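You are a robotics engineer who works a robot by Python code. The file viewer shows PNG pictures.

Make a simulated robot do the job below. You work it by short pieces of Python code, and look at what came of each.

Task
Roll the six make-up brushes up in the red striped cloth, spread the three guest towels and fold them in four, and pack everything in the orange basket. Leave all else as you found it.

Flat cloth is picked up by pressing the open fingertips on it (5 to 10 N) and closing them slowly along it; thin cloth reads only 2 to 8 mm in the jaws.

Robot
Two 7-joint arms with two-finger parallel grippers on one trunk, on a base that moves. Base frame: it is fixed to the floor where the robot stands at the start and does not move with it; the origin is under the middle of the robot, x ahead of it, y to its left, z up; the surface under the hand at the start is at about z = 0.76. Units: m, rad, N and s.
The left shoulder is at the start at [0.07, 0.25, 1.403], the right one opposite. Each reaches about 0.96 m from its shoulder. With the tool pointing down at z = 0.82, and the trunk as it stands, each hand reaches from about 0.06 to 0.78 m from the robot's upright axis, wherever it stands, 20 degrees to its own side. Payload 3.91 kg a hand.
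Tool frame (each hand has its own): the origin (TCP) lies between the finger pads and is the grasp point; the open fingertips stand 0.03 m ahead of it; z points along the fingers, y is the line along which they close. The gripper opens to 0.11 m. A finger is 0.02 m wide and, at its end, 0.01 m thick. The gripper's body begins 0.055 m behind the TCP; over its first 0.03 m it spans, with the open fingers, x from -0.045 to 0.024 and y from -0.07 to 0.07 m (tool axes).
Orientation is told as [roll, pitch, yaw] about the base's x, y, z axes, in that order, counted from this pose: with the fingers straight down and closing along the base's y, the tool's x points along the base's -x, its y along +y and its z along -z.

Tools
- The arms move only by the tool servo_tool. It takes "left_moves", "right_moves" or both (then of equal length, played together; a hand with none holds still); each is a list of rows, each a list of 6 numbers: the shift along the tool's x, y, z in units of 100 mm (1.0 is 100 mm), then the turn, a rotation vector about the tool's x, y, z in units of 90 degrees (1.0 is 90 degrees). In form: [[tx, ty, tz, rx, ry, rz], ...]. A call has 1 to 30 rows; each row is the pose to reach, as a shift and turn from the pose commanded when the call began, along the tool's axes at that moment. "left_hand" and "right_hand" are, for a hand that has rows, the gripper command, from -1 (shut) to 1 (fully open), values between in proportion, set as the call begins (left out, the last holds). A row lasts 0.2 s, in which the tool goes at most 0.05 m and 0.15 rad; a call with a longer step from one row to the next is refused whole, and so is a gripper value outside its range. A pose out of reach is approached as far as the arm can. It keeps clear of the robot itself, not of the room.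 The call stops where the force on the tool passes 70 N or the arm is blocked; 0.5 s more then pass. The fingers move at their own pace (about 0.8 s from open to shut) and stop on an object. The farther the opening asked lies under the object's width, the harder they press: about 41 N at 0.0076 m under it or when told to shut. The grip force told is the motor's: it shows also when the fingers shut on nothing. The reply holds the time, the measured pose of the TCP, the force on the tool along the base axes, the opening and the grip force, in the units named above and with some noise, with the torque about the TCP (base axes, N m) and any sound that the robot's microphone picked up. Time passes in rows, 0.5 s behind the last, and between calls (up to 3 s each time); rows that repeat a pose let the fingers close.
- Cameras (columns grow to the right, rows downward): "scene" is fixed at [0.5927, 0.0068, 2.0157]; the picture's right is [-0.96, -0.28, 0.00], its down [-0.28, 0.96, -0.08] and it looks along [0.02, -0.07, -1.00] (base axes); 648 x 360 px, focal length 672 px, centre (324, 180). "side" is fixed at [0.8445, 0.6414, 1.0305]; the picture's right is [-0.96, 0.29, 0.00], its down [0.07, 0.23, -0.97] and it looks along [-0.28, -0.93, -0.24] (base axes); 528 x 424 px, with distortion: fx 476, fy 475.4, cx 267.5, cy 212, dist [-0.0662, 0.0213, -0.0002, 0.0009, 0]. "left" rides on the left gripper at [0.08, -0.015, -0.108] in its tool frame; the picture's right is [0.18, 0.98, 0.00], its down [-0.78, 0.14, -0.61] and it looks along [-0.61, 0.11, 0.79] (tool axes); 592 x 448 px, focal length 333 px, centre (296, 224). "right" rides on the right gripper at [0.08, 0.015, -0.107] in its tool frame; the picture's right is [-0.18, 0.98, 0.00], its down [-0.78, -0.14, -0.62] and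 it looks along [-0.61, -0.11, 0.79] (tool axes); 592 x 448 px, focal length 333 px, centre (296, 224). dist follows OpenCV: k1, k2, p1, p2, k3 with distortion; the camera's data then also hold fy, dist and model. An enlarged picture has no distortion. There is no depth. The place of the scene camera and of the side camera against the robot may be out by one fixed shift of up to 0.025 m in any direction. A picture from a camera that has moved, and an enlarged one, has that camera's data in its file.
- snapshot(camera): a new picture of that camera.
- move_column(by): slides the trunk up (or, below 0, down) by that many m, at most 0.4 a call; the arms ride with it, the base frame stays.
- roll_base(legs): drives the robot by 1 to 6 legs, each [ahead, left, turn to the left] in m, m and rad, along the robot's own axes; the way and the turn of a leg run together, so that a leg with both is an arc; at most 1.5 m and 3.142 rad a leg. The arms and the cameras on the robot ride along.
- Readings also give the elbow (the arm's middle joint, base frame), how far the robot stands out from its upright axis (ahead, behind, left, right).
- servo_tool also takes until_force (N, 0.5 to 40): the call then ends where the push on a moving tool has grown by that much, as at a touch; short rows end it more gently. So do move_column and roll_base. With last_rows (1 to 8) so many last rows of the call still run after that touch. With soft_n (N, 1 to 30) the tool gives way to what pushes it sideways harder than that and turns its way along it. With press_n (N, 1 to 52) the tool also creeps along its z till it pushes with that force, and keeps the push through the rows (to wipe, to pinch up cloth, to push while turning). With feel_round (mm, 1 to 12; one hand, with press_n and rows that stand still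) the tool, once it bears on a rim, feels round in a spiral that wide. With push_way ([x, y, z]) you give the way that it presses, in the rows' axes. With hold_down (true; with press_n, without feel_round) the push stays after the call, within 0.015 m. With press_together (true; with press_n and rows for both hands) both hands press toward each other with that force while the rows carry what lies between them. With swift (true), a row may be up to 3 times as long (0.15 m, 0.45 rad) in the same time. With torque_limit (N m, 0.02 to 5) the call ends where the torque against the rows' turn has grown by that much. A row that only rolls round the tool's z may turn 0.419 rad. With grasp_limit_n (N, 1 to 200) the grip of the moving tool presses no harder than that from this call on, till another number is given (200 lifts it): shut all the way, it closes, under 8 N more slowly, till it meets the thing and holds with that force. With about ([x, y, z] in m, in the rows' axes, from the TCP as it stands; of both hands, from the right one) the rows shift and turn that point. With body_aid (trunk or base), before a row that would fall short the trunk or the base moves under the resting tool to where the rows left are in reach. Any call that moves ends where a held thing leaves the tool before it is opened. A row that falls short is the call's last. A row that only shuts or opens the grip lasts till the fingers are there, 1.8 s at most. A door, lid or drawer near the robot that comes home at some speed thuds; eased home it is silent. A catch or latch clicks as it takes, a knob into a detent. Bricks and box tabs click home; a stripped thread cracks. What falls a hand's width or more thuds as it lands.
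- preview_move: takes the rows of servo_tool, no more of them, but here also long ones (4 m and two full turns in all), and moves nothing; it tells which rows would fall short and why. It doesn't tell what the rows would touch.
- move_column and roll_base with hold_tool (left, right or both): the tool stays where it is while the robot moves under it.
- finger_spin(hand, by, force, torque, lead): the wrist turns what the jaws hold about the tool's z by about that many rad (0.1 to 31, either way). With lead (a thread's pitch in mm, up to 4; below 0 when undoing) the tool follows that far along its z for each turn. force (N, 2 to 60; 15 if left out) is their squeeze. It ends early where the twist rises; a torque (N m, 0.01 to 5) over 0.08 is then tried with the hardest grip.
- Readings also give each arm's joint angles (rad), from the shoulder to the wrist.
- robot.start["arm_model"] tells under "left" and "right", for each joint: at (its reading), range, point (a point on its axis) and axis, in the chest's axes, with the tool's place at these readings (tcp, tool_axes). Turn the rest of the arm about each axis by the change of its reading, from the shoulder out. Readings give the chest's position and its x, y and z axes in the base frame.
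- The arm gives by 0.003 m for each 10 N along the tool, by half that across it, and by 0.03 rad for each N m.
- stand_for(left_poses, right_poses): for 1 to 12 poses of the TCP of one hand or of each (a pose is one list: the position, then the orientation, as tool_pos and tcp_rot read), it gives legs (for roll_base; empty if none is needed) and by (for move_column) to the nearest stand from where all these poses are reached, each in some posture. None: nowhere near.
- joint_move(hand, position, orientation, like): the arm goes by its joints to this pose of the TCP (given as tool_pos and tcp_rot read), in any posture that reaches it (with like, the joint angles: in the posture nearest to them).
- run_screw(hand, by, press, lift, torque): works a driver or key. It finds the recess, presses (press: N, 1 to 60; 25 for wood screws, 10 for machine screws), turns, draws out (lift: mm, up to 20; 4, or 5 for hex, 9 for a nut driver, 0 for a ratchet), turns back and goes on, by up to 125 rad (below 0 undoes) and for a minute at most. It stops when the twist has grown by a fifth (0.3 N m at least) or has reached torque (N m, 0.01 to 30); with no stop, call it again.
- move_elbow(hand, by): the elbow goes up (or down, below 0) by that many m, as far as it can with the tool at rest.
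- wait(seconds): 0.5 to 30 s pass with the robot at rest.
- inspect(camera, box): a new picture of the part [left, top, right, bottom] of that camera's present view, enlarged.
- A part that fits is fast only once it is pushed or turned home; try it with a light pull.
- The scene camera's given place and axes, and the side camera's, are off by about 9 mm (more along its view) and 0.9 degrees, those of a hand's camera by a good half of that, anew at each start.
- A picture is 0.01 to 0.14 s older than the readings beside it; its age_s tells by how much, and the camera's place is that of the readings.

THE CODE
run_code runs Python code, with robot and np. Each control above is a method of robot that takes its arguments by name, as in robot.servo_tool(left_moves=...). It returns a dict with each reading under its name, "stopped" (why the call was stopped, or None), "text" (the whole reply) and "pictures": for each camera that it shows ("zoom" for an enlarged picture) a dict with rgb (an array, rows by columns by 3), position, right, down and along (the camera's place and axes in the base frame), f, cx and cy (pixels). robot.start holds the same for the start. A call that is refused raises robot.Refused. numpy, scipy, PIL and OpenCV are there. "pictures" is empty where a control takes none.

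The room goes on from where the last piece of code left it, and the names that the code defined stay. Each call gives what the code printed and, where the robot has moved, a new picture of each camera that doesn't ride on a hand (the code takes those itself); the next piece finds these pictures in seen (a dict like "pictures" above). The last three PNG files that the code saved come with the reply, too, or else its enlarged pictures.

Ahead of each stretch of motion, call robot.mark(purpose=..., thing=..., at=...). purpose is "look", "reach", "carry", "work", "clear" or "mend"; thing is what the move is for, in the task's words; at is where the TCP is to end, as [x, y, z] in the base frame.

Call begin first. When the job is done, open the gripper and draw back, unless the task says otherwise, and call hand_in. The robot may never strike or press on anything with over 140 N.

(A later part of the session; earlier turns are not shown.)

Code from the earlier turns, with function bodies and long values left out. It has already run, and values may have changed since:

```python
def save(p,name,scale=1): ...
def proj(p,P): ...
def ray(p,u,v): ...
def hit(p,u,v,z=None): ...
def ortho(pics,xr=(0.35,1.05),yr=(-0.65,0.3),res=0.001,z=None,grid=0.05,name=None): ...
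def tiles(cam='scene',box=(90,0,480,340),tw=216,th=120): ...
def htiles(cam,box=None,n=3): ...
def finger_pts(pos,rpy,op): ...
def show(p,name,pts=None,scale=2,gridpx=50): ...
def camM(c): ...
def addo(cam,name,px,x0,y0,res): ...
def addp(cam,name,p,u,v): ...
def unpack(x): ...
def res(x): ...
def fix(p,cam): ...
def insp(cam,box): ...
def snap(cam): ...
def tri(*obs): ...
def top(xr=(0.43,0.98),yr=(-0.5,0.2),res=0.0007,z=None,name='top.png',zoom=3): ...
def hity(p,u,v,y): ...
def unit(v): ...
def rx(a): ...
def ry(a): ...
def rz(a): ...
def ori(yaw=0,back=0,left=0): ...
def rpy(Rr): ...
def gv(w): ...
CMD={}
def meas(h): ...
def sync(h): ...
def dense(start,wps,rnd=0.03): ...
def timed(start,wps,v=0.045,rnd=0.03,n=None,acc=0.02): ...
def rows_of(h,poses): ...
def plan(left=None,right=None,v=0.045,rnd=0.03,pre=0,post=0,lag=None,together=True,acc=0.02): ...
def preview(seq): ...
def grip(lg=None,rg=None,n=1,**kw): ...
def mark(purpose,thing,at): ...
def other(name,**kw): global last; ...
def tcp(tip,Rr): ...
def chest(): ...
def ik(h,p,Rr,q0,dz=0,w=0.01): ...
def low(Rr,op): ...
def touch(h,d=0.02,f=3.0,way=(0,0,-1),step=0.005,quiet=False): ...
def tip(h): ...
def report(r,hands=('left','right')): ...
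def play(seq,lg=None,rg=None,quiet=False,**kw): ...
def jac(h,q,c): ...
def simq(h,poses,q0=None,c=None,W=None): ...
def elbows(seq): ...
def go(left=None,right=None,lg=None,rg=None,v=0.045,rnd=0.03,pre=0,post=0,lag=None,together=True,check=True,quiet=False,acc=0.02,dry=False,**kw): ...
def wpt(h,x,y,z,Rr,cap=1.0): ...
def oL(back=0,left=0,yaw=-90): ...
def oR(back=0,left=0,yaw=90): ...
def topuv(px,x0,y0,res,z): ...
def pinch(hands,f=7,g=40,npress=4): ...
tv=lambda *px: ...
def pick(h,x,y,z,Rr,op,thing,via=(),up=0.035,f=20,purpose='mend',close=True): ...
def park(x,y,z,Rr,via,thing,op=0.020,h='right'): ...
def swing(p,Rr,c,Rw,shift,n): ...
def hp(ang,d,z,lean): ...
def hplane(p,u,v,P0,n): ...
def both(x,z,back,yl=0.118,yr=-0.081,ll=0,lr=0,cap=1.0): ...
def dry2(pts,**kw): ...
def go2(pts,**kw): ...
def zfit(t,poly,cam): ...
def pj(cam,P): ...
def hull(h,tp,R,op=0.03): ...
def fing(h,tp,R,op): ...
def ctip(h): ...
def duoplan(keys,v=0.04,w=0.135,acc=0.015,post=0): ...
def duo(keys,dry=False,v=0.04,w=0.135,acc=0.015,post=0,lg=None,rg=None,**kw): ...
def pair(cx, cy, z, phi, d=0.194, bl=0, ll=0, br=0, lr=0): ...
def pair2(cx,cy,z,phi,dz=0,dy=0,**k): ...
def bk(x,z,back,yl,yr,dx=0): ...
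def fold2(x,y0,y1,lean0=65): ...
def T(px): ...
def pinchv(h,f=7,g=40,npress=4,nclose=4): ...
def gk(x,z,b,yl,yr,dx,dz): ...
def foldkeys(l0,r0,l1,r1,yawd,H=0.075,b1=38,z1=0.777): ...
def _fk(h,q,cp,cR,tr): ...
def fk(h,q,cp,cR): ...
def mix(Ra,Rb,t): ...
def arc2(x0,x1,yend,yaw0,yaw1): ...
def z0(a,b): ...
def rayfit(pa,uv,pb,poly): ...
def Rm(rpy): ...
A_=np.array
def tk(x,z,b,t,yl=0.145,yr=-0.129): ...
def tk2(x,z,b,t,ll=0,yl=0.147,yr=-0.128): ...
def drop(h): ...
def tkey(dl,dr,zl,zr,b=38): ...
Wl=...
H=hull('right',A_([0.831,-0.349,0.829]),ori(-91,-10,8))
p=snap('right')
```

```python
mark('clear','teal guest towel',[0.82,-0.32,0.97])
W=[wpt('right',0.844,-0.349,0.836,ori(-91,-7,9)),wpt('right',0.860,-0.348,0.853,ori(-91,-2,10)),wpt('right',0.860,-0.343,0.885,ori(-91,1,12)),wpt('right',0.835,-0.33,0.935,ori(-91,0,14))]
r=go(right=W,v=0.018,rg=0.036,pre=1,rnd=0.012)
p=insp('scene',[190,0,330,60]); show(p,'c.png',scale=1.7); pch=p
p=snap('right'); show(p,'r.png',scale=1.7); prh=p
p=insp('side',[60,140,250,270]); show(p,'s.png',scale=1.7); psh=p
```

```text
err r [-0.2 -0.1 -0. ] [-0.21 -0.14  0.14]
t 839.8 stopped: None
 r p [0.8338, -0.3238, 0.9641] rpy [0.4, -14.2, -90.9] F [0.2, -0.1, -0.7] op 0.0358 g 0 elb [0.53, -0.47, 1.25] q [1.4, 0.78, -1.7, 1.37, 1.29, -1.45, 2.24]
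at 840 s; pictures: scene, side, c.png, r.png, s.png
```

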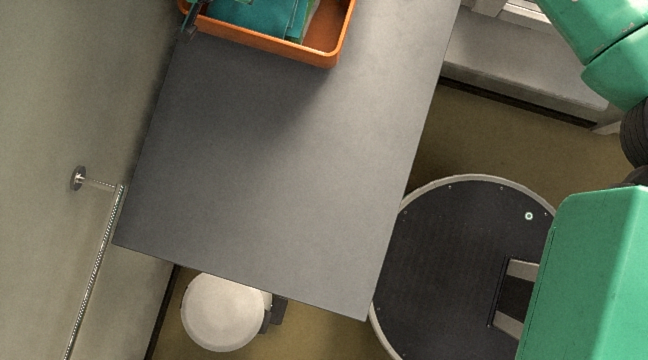

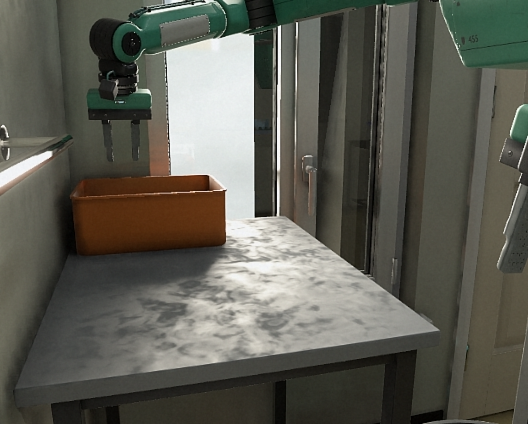

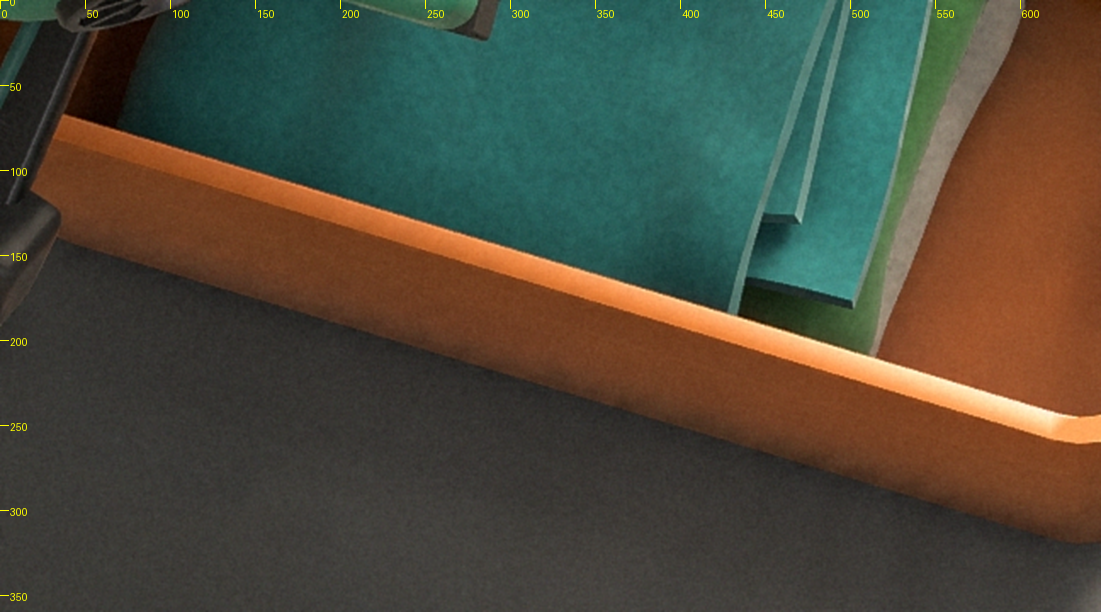

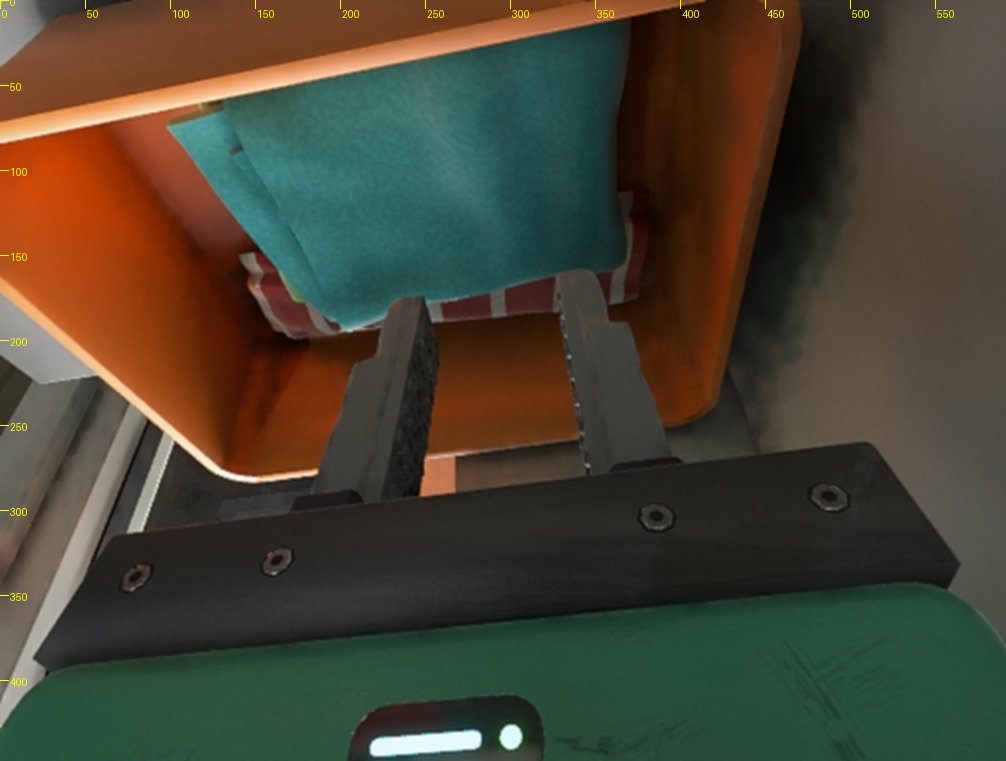

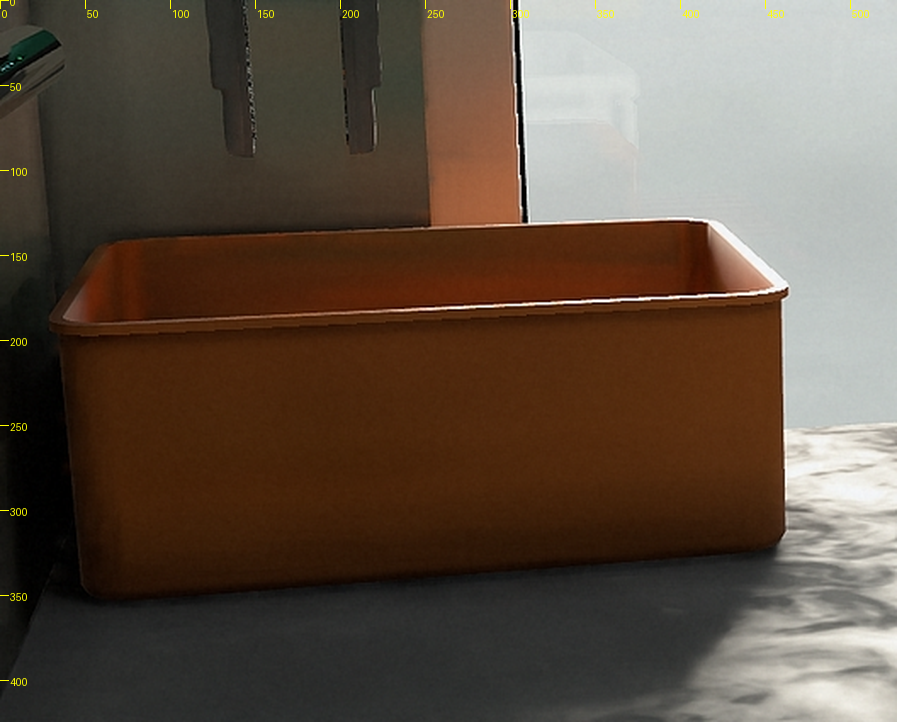

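```python
pr1=insp('right',[80,30,260,210]); show(pr1,'r.png',scale=2)
pc1=insp('scene',[265,0,325,45]); show(pc1,'c.png',scale=1.7)
print(pr1['position'])
```

```text
[ 0.85032034 -0.21873059  1.04888251]
at 840 s; pictures: r.png, c.png
```

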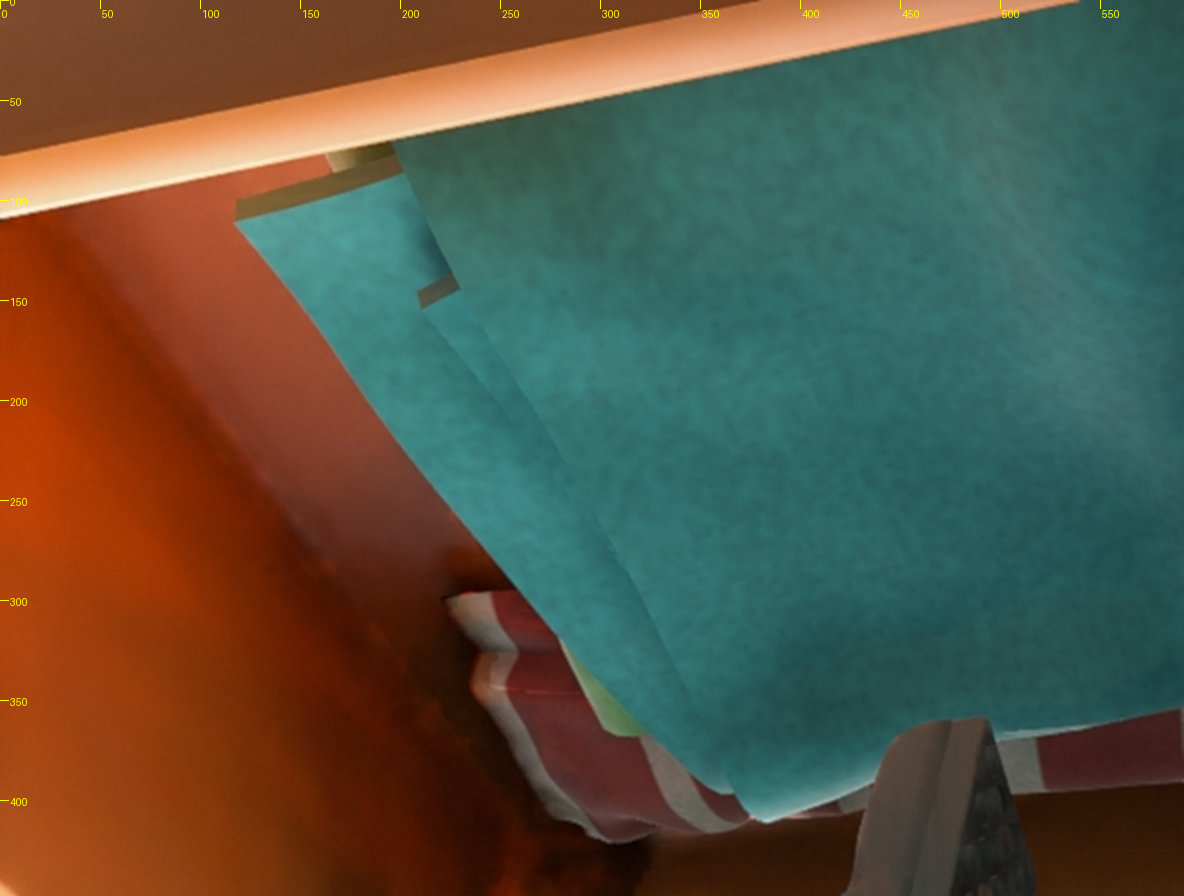

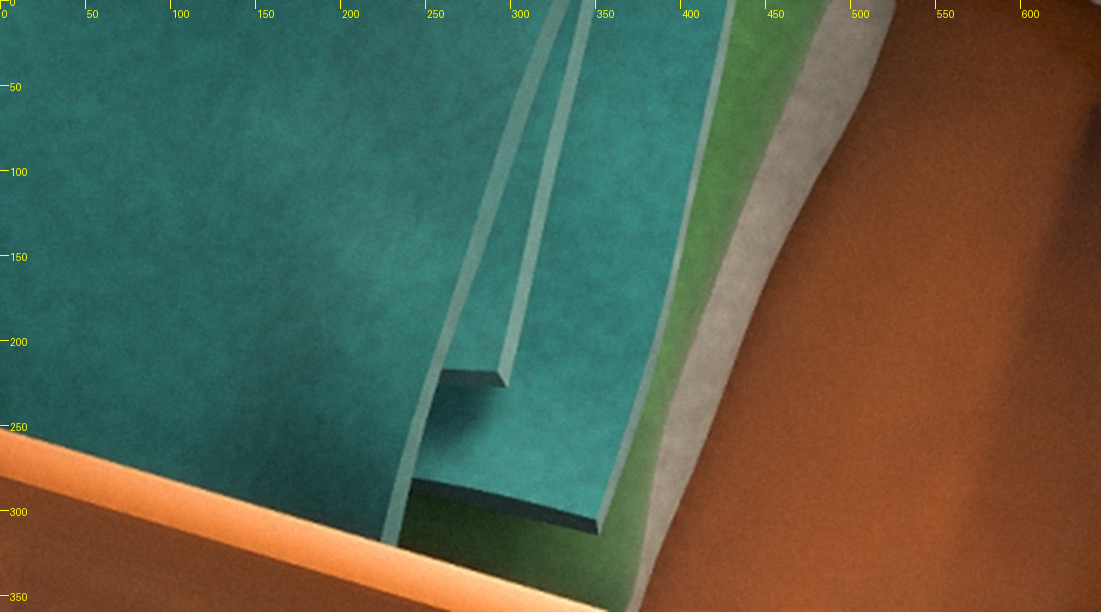

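```python
print('L2',tri((pr1,118,110),(pc1,350,305)))
print('L3',tri((pr1,210,153),(pc1,294,218)))
print('L4 at L3 edge',[hit(pc1,252,222,z).round(4) for z in (0.835,0.845)])
print('L4 at rim',[hit(pc1,226,318,z).round(4) for z in (0.83,0.84)],[hit(pr1,195,70,z).round(4) for z in (0.83,0.84)])
for z in (0.835,0.845,0.855,0.865):
    print(z,'top right corner',hit(pr1,380,410,z).round(3),'bottom right corner',hit(pr1,358,396,z-0.015).round(3),'L4 mid',hit(pr1,300,262,z).round(3),'L2 mid',hit(pr1,222,250,z-0.008).round(3))
for z in (0.82,0.835): print('nose',hit(prh,367,20,z).round(3),hit(prh,367,155,z).round(3))
```

```text
L2 (array([ 0.7183, -0.3018,  0.8345]), np.float64(0.0018))
L3 (array([ 0.7357, -0.3164,  0.8372]), np.float64(0.0016))
L4 at L3 edge [array([ 0.7443, -0.312 ,  0.835 ]), array([ 0.7429, -0.3092,  0.845 ])]
L4 at rim [array([ 0.7445, -0.2907,  0.83  ]), array([ 0.7431, -0.2881,  0.84  ])] [array([ 0.7406, -0.3003,  0.83  ]), array([ 0.7456, -0.2965,  0.84  ])]
0.835 top right corner [ 0.739 -0.423  0.835] bottom right corner [ 0.726 -0.428  0.82 ] L4 mid [ 0.741 -0.357  0.835] L2 mid [ 0.716 -0.353  0.827]
0.845 top right corner [ 0.744 -0.414  0.845] bottom right corner [ 0.732 -0.419  0.83 ] L4 mid [ 0.746 -0.35   0.845] L2 mid [ 0.722 -0.347  0.837]
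0.855 top right corner [ 0.75  -0.404  0.855] bottom right corner [ 0.737 -0.41   0.84 ] L4 mid [ 0.752 -0.344  0.855] L2 mid [ 0.729 -0.341  0.847]
0.865 top right corner [ 0.755 -0.395  0.865] bottom right corner [ 0.743 -0.401  0.85 ] L4 mid [ 0.757 -0.338  0.865] L2 mid [ 0.735 -0.335  0.857]
nose [ 0.892 -0.313  0.82 ] [ 0.89  -0.424  0.82 ]
nose [ 0.889 -0.307  0.835] [ 0.887 -0.411  0.835]
at 840 s; pictures: none, as the robot has not moved
```

```python
Rk=ori(-91,3,11)
W=[wpt('right',0.797,-0.326,0.875,Rk),wpt('right',0.788,-0.324,0.848,Rk)]
r=go(right=W+[wpt('right',0.765,-0.33,0.838,Rk)],dry=True,v=0.025)
mark('mend','teal guest towel',[0.764,-0.324,0.868])
r=go(right=W,v=0.025)
pr1=snap('right'); show(pr1,'r.png',scale=1.7)
pc1=insp('scene',[250,0,325,45]); show(pc1,'c.png',scale=1.5)
```

```text
6 every row is in reach {'right': {'ymin': np.float64(-0.493), 'ymax': np.float64(-0.466), 'zmin': np.float64(1.212), 'end': array([ 0.49, -0.49,  1.21]), 'q': array([ 1.24,  0.87, -1.74,  1.52,  1.17, -1.23,  2.37]), 'margin': array([1.59, 1.18, 0.82, 0.99, 1.58, 0.59, 0.63])}}
  err r [ 0.2 -1.1  0.1] [-0.06 -0.01 -0.08]
t 841.1 stopped: None
 r p [0.7856, -0.3204, 0.8775] rpy [3.2, -11.0, -91.1] F [0.0, 0.1, -0.4] op 0.0358 g 0 elb [0.5, -0.48, 1.21] q [1.26, 0.84, -1.73, 1.48, 1.19, -1.26, 2.34]
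at 841 s; pictures: scene, side, r.png, c.png
```

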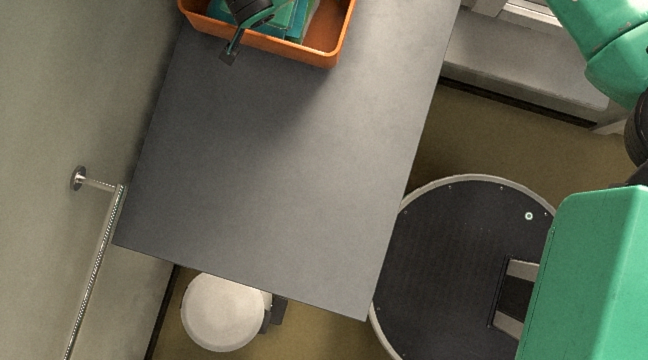

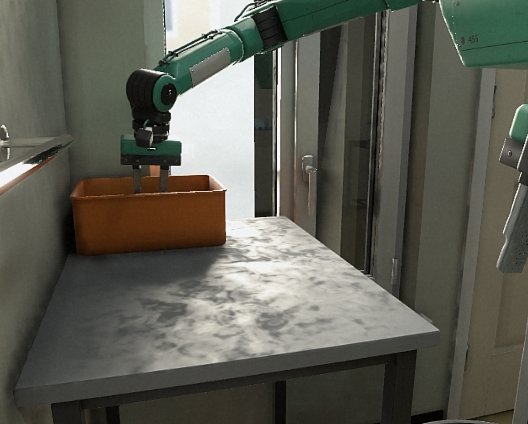

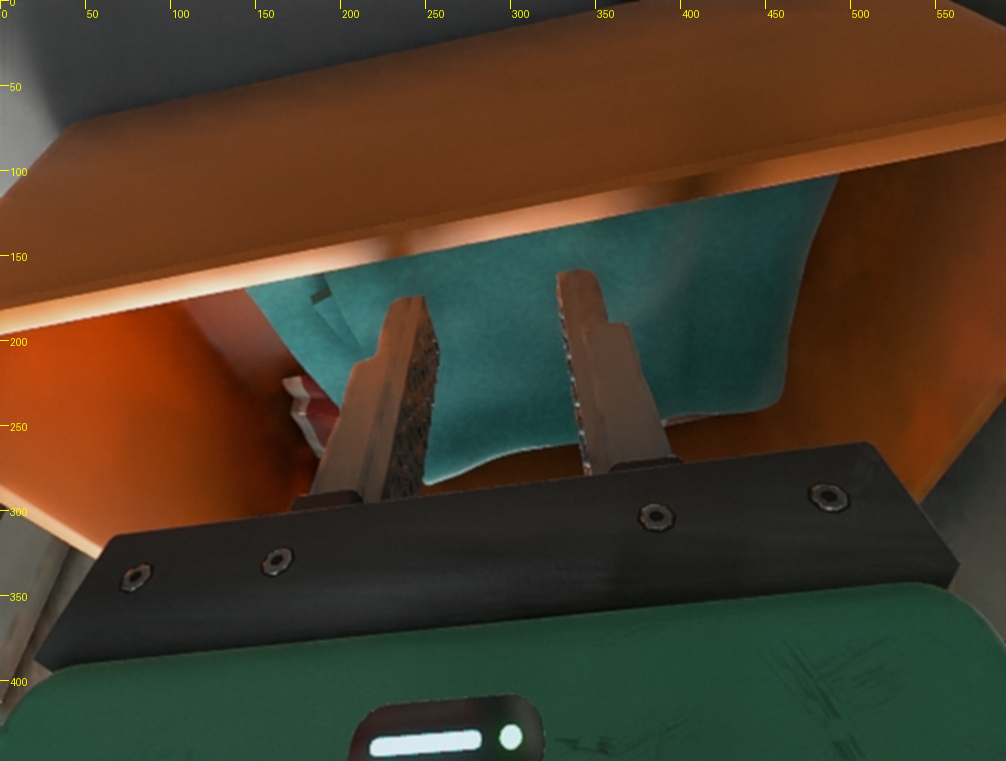

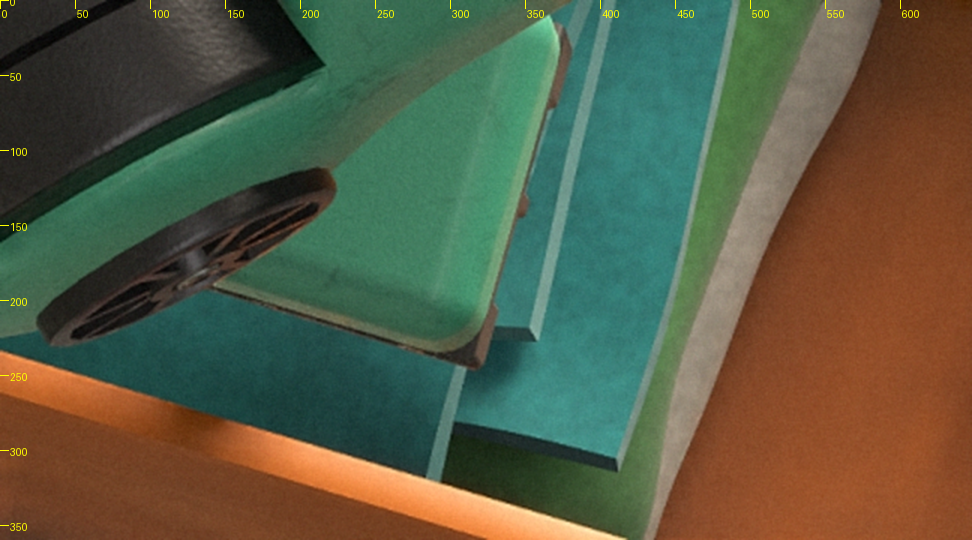

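```python
r=go(right=[wpt('right',0.788,-0.324,0.8335,Rk),wpt('right',0.770,-0.329,0.836,Rk)],v=0.008,rnd=0.003)
pr1=snap('right'); show(pr1,'r.png',scale=1.7)
pc1=insp('scene',[250,0,325,45]); show(pc1,'c.png',scale=1.5)
```

```text
err r [-0.2  1.  -0.1] [-0.06 -0.01 -0.08]
t 842.5 stopped: None
 r p [0.7672, -0.3233, 0.8653] rpy [3.2, -11.0, -91.1] F [0.7, 0.1, -0.5] op 0.0358 g 0 elb [0.49, -0.49, 1.21] q [1.23, 0.87, -1.73, 1.52, 1.16, -1.24, 2.37]
at 843 s; pictures: scene, side, r.png, c.png
```

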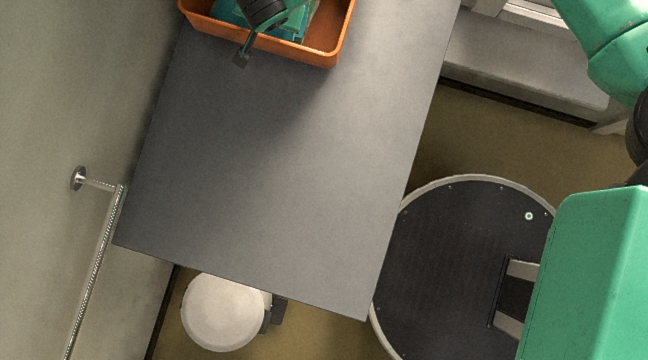

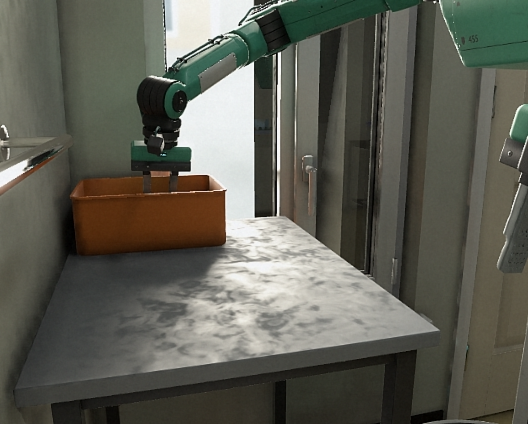

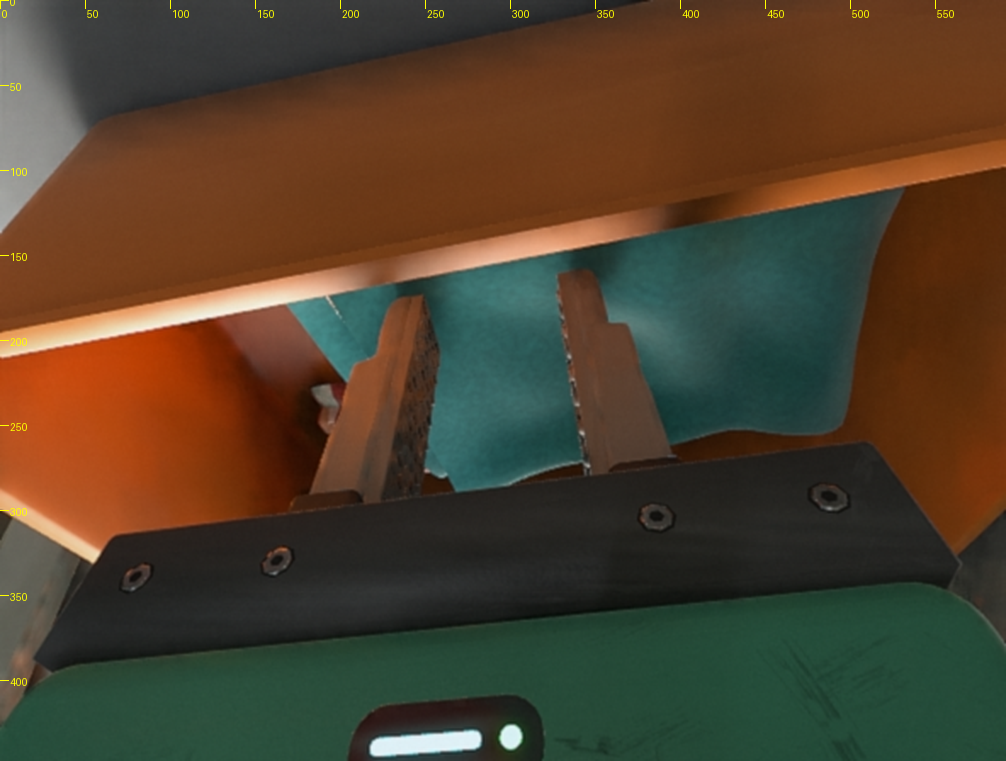

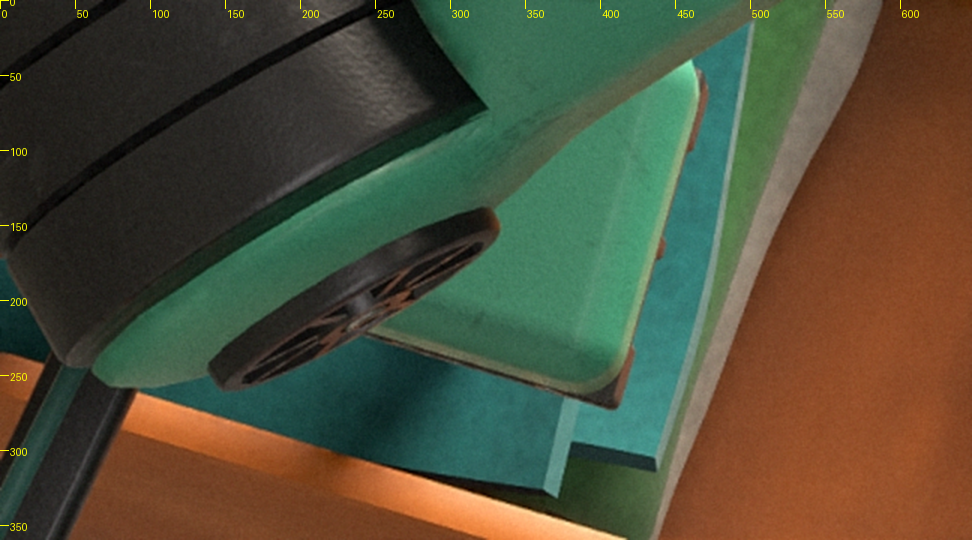

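```python
mark('clear','teal guest towel',[0.77,-0.33,0.99])
W=[wpt('right',0.765,-0.330,0.840,Rk),wpt('right',0.765,-0.330,0.87,ori(-91,1,13)),wpt('right',0.775,-0.335,0.96,ori(-88,-3,16))]
r=go(right=W,v=0.025,rnd=0.008,rg=0.06)
pr1=snap('right'); show(pr1,'r.png',scale=1.7)
pr2=insp('right',[110,0,500,220]); show(pr2,'r2.png',scale=1.9)
pc1=insp('scene',[190,0,330,60]); show(pc1,'c.png',scale=1.6)
```

```text
err r [-0.2  0.   0.9] [-0.1   0.03  0.14]
t 844.2 stopped: None
 r p [0.7754, -0.3277, 0.9897] rpy [-3.6, -16.0, -87.8] F [0.4, 0.2, -0.5] op 0.0596 g 0 elb [0.5, -0.5, 1.27] q [1.44, 0.88, -1.72, 1.58, 1.31, -1.55, 2.28]
at 844 s; pictures: scene, side, r.png, r2.png, c.png
```

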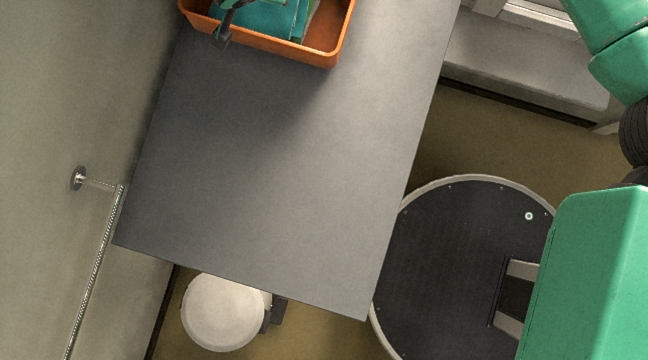

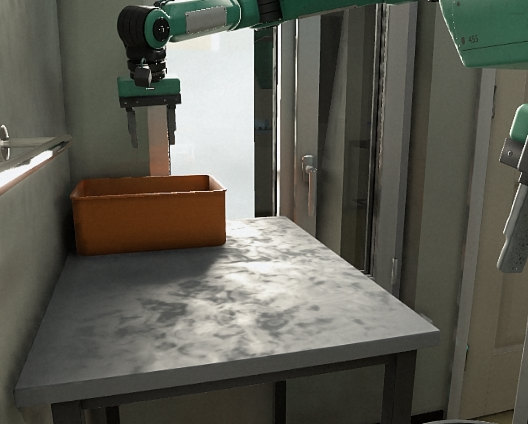

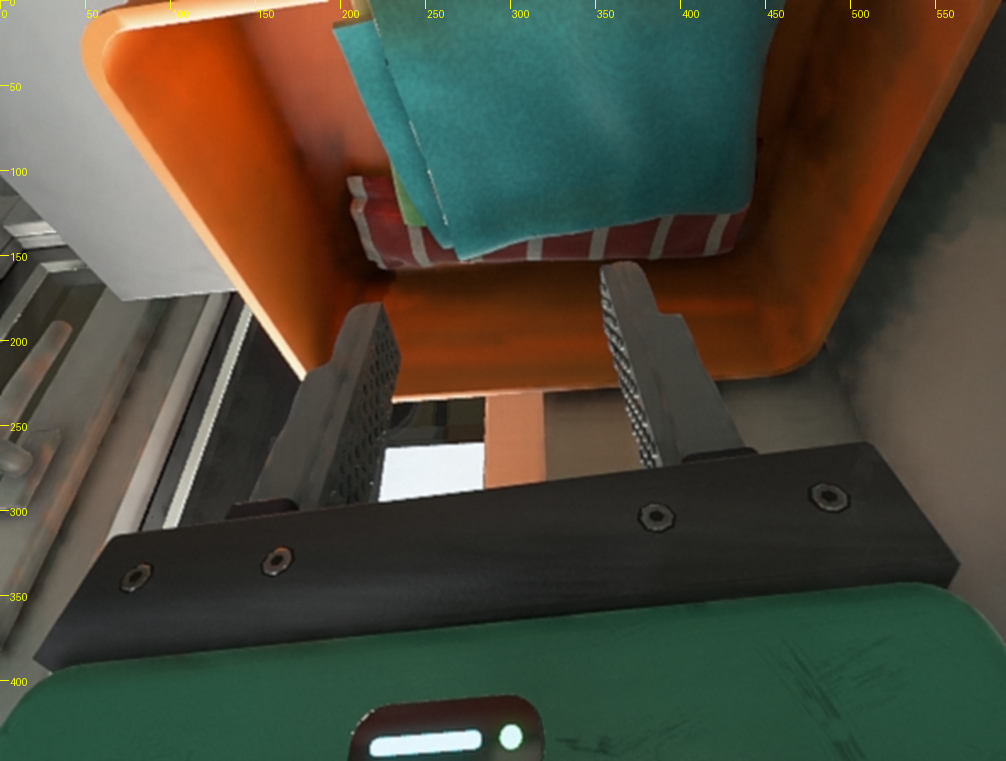

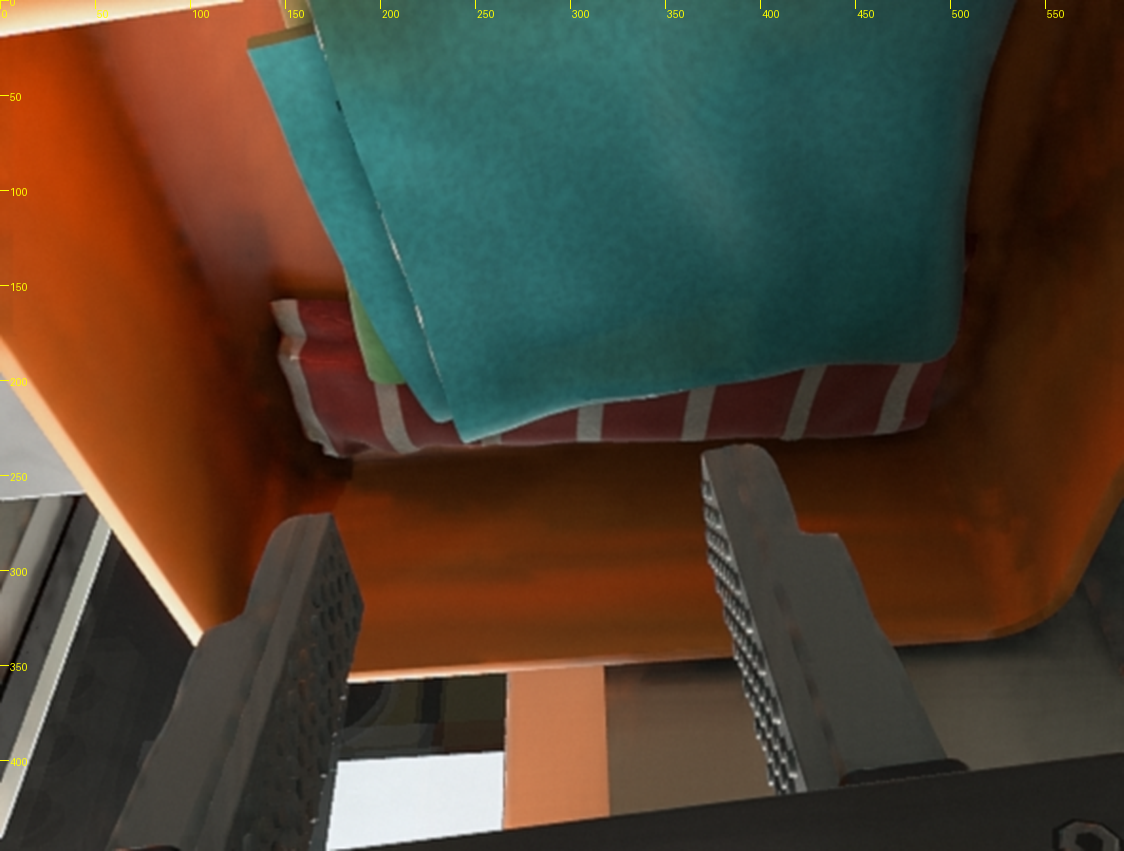

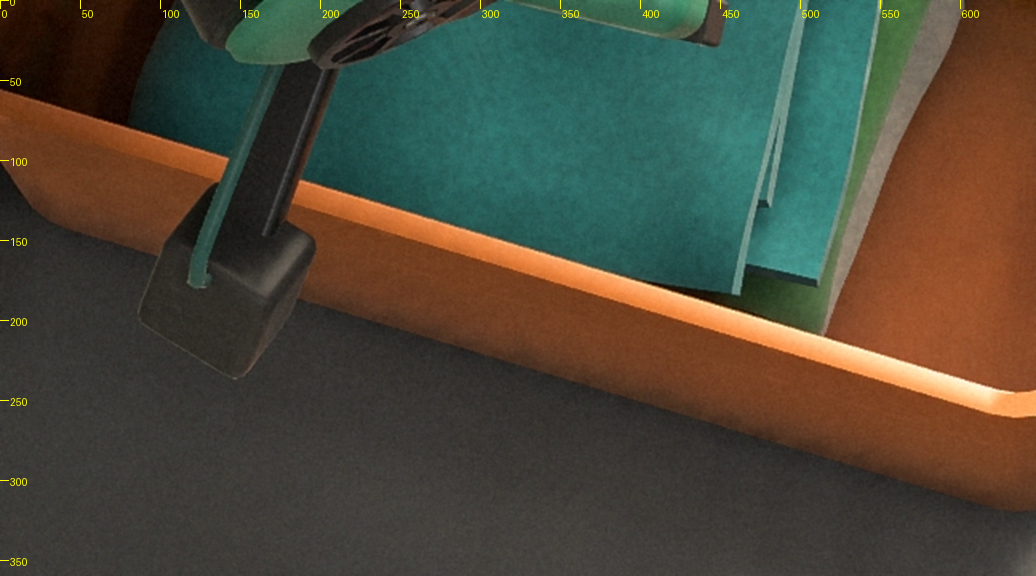

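```python
W=[wpt('right',0.69,-0.22,0.975,ori(-70,2,17)),wpt('right',0.55,-0.10,0.93,ori(-45,10,16))]
pl_=ctip('left'); Lh=[(CMD['left'][0].copy(),CMD['left'][1].copy())]
r=go(right=W,dry=True)
mark('clear','orange basket',[0.545,-0.092,0.958])
try:
    r=go(left=Lh,right=W,lg=0.11,rg=0.11)
except Exception as e:
    print('ERR',str(e)[:300])
pc1=insp('scene',[165,0,375,85]); show(pc1,'c.png',scale=1.6)
p=snap('right'); show(p,'r.png',scale=1.5)
p=snap('left'); show(p,'l.png',scale=1.2)
```

```text
10 every row is in reach {'right': {'ymin': np.float64(-0.493), 'ymax': np.float64(-0.399), 'zmin': np.float64(1.219), 'end': array([ 0.57, -0.4 ,  1.22]), 'q': array([ 1.34,  0.57, -1.88,  2.27,  1.02, -1.68,  2.54]), 'margin': array([1.51, 0.97, 0.68, 0.24, 1.56, 0.33, 0.46])}}
  err l [-0.4  0.8 -0.4] [ 0.43 -0.22 -0.31]
  err r [-0.1 -0.4 -1.5] [-0.07  0.01 -0.03]
t 847.3 stopped: None
 l p [0.5298, 0.3695, 0.9323] rpy [-9.6, -6.1, 0.7] F [-0.5, -1.2, -0.4] op 0.1098 g 0 elb [0.29, 0.69, 1.22] q [0.5, 1.35, -1.04, 2.32, 1.06, -1.14, 0.98]
 r p [0.5437, -0.0933, 0.9569] rpy [-4.7, -18.3, -42.9] F [0.2, 0.2, -0.7] op 0.1100 g 0 elb [0.57, -0.4, 1.22] q [1.34, 0.57, -1.88, 2.28, 1.01, -1.69, 2.55]
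at 847 s; pictures: scene, side, c.png, r.png, l.png
```

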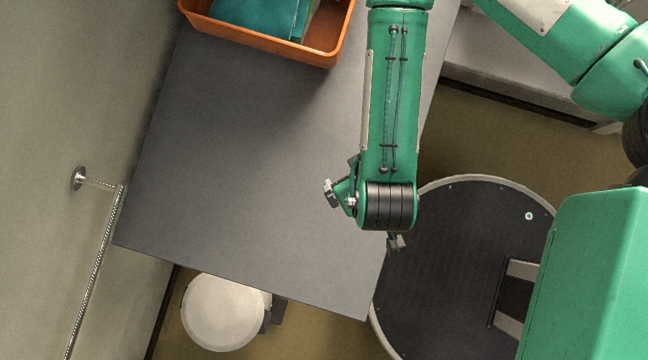

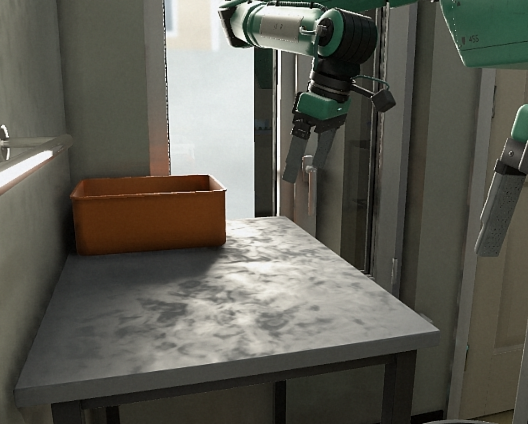

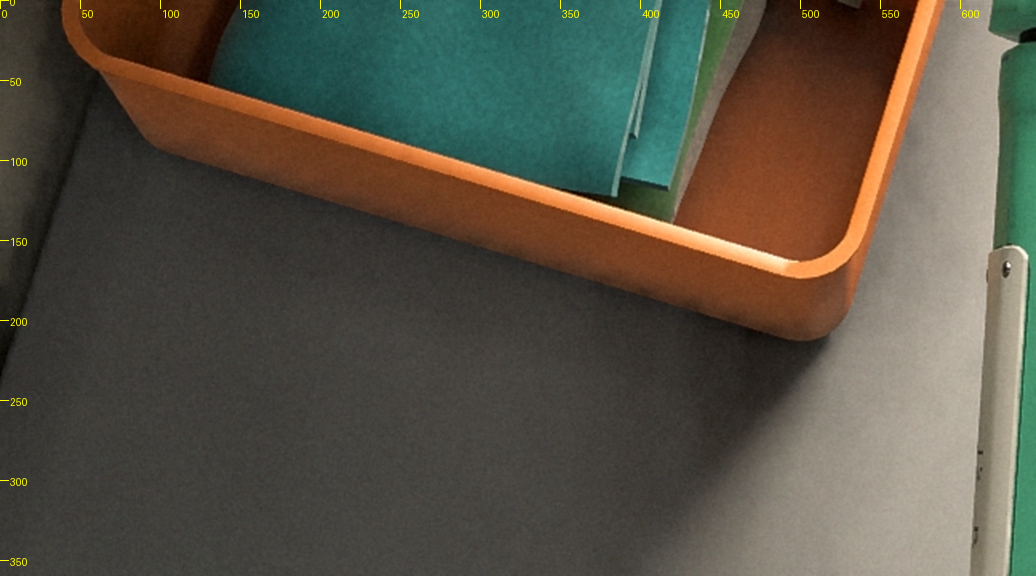

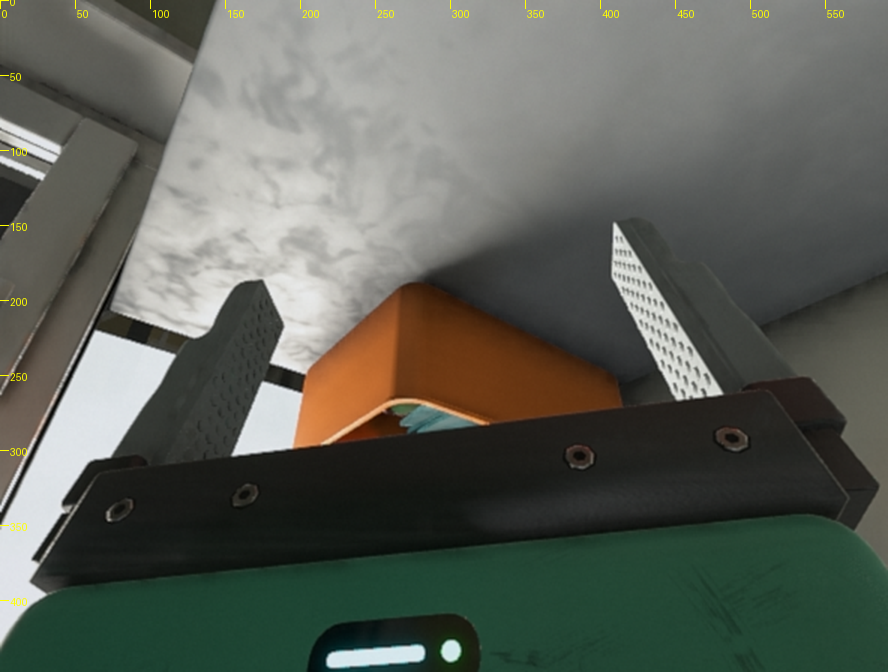

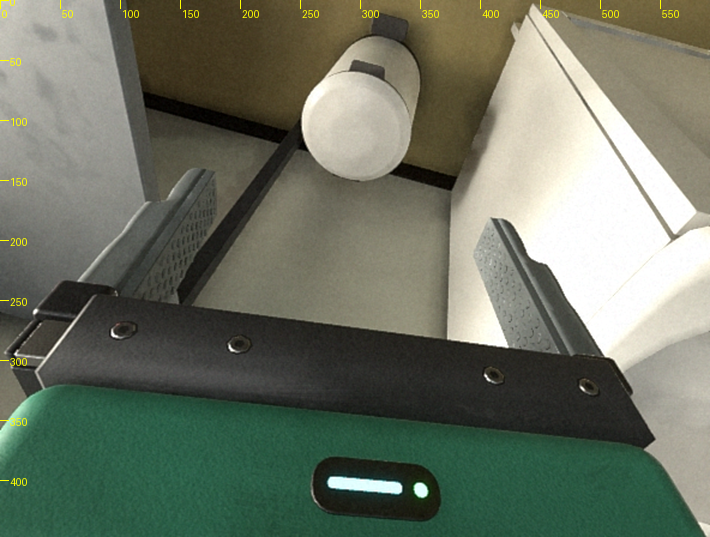

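Request:
hand_in()

```text
Handed in.
```

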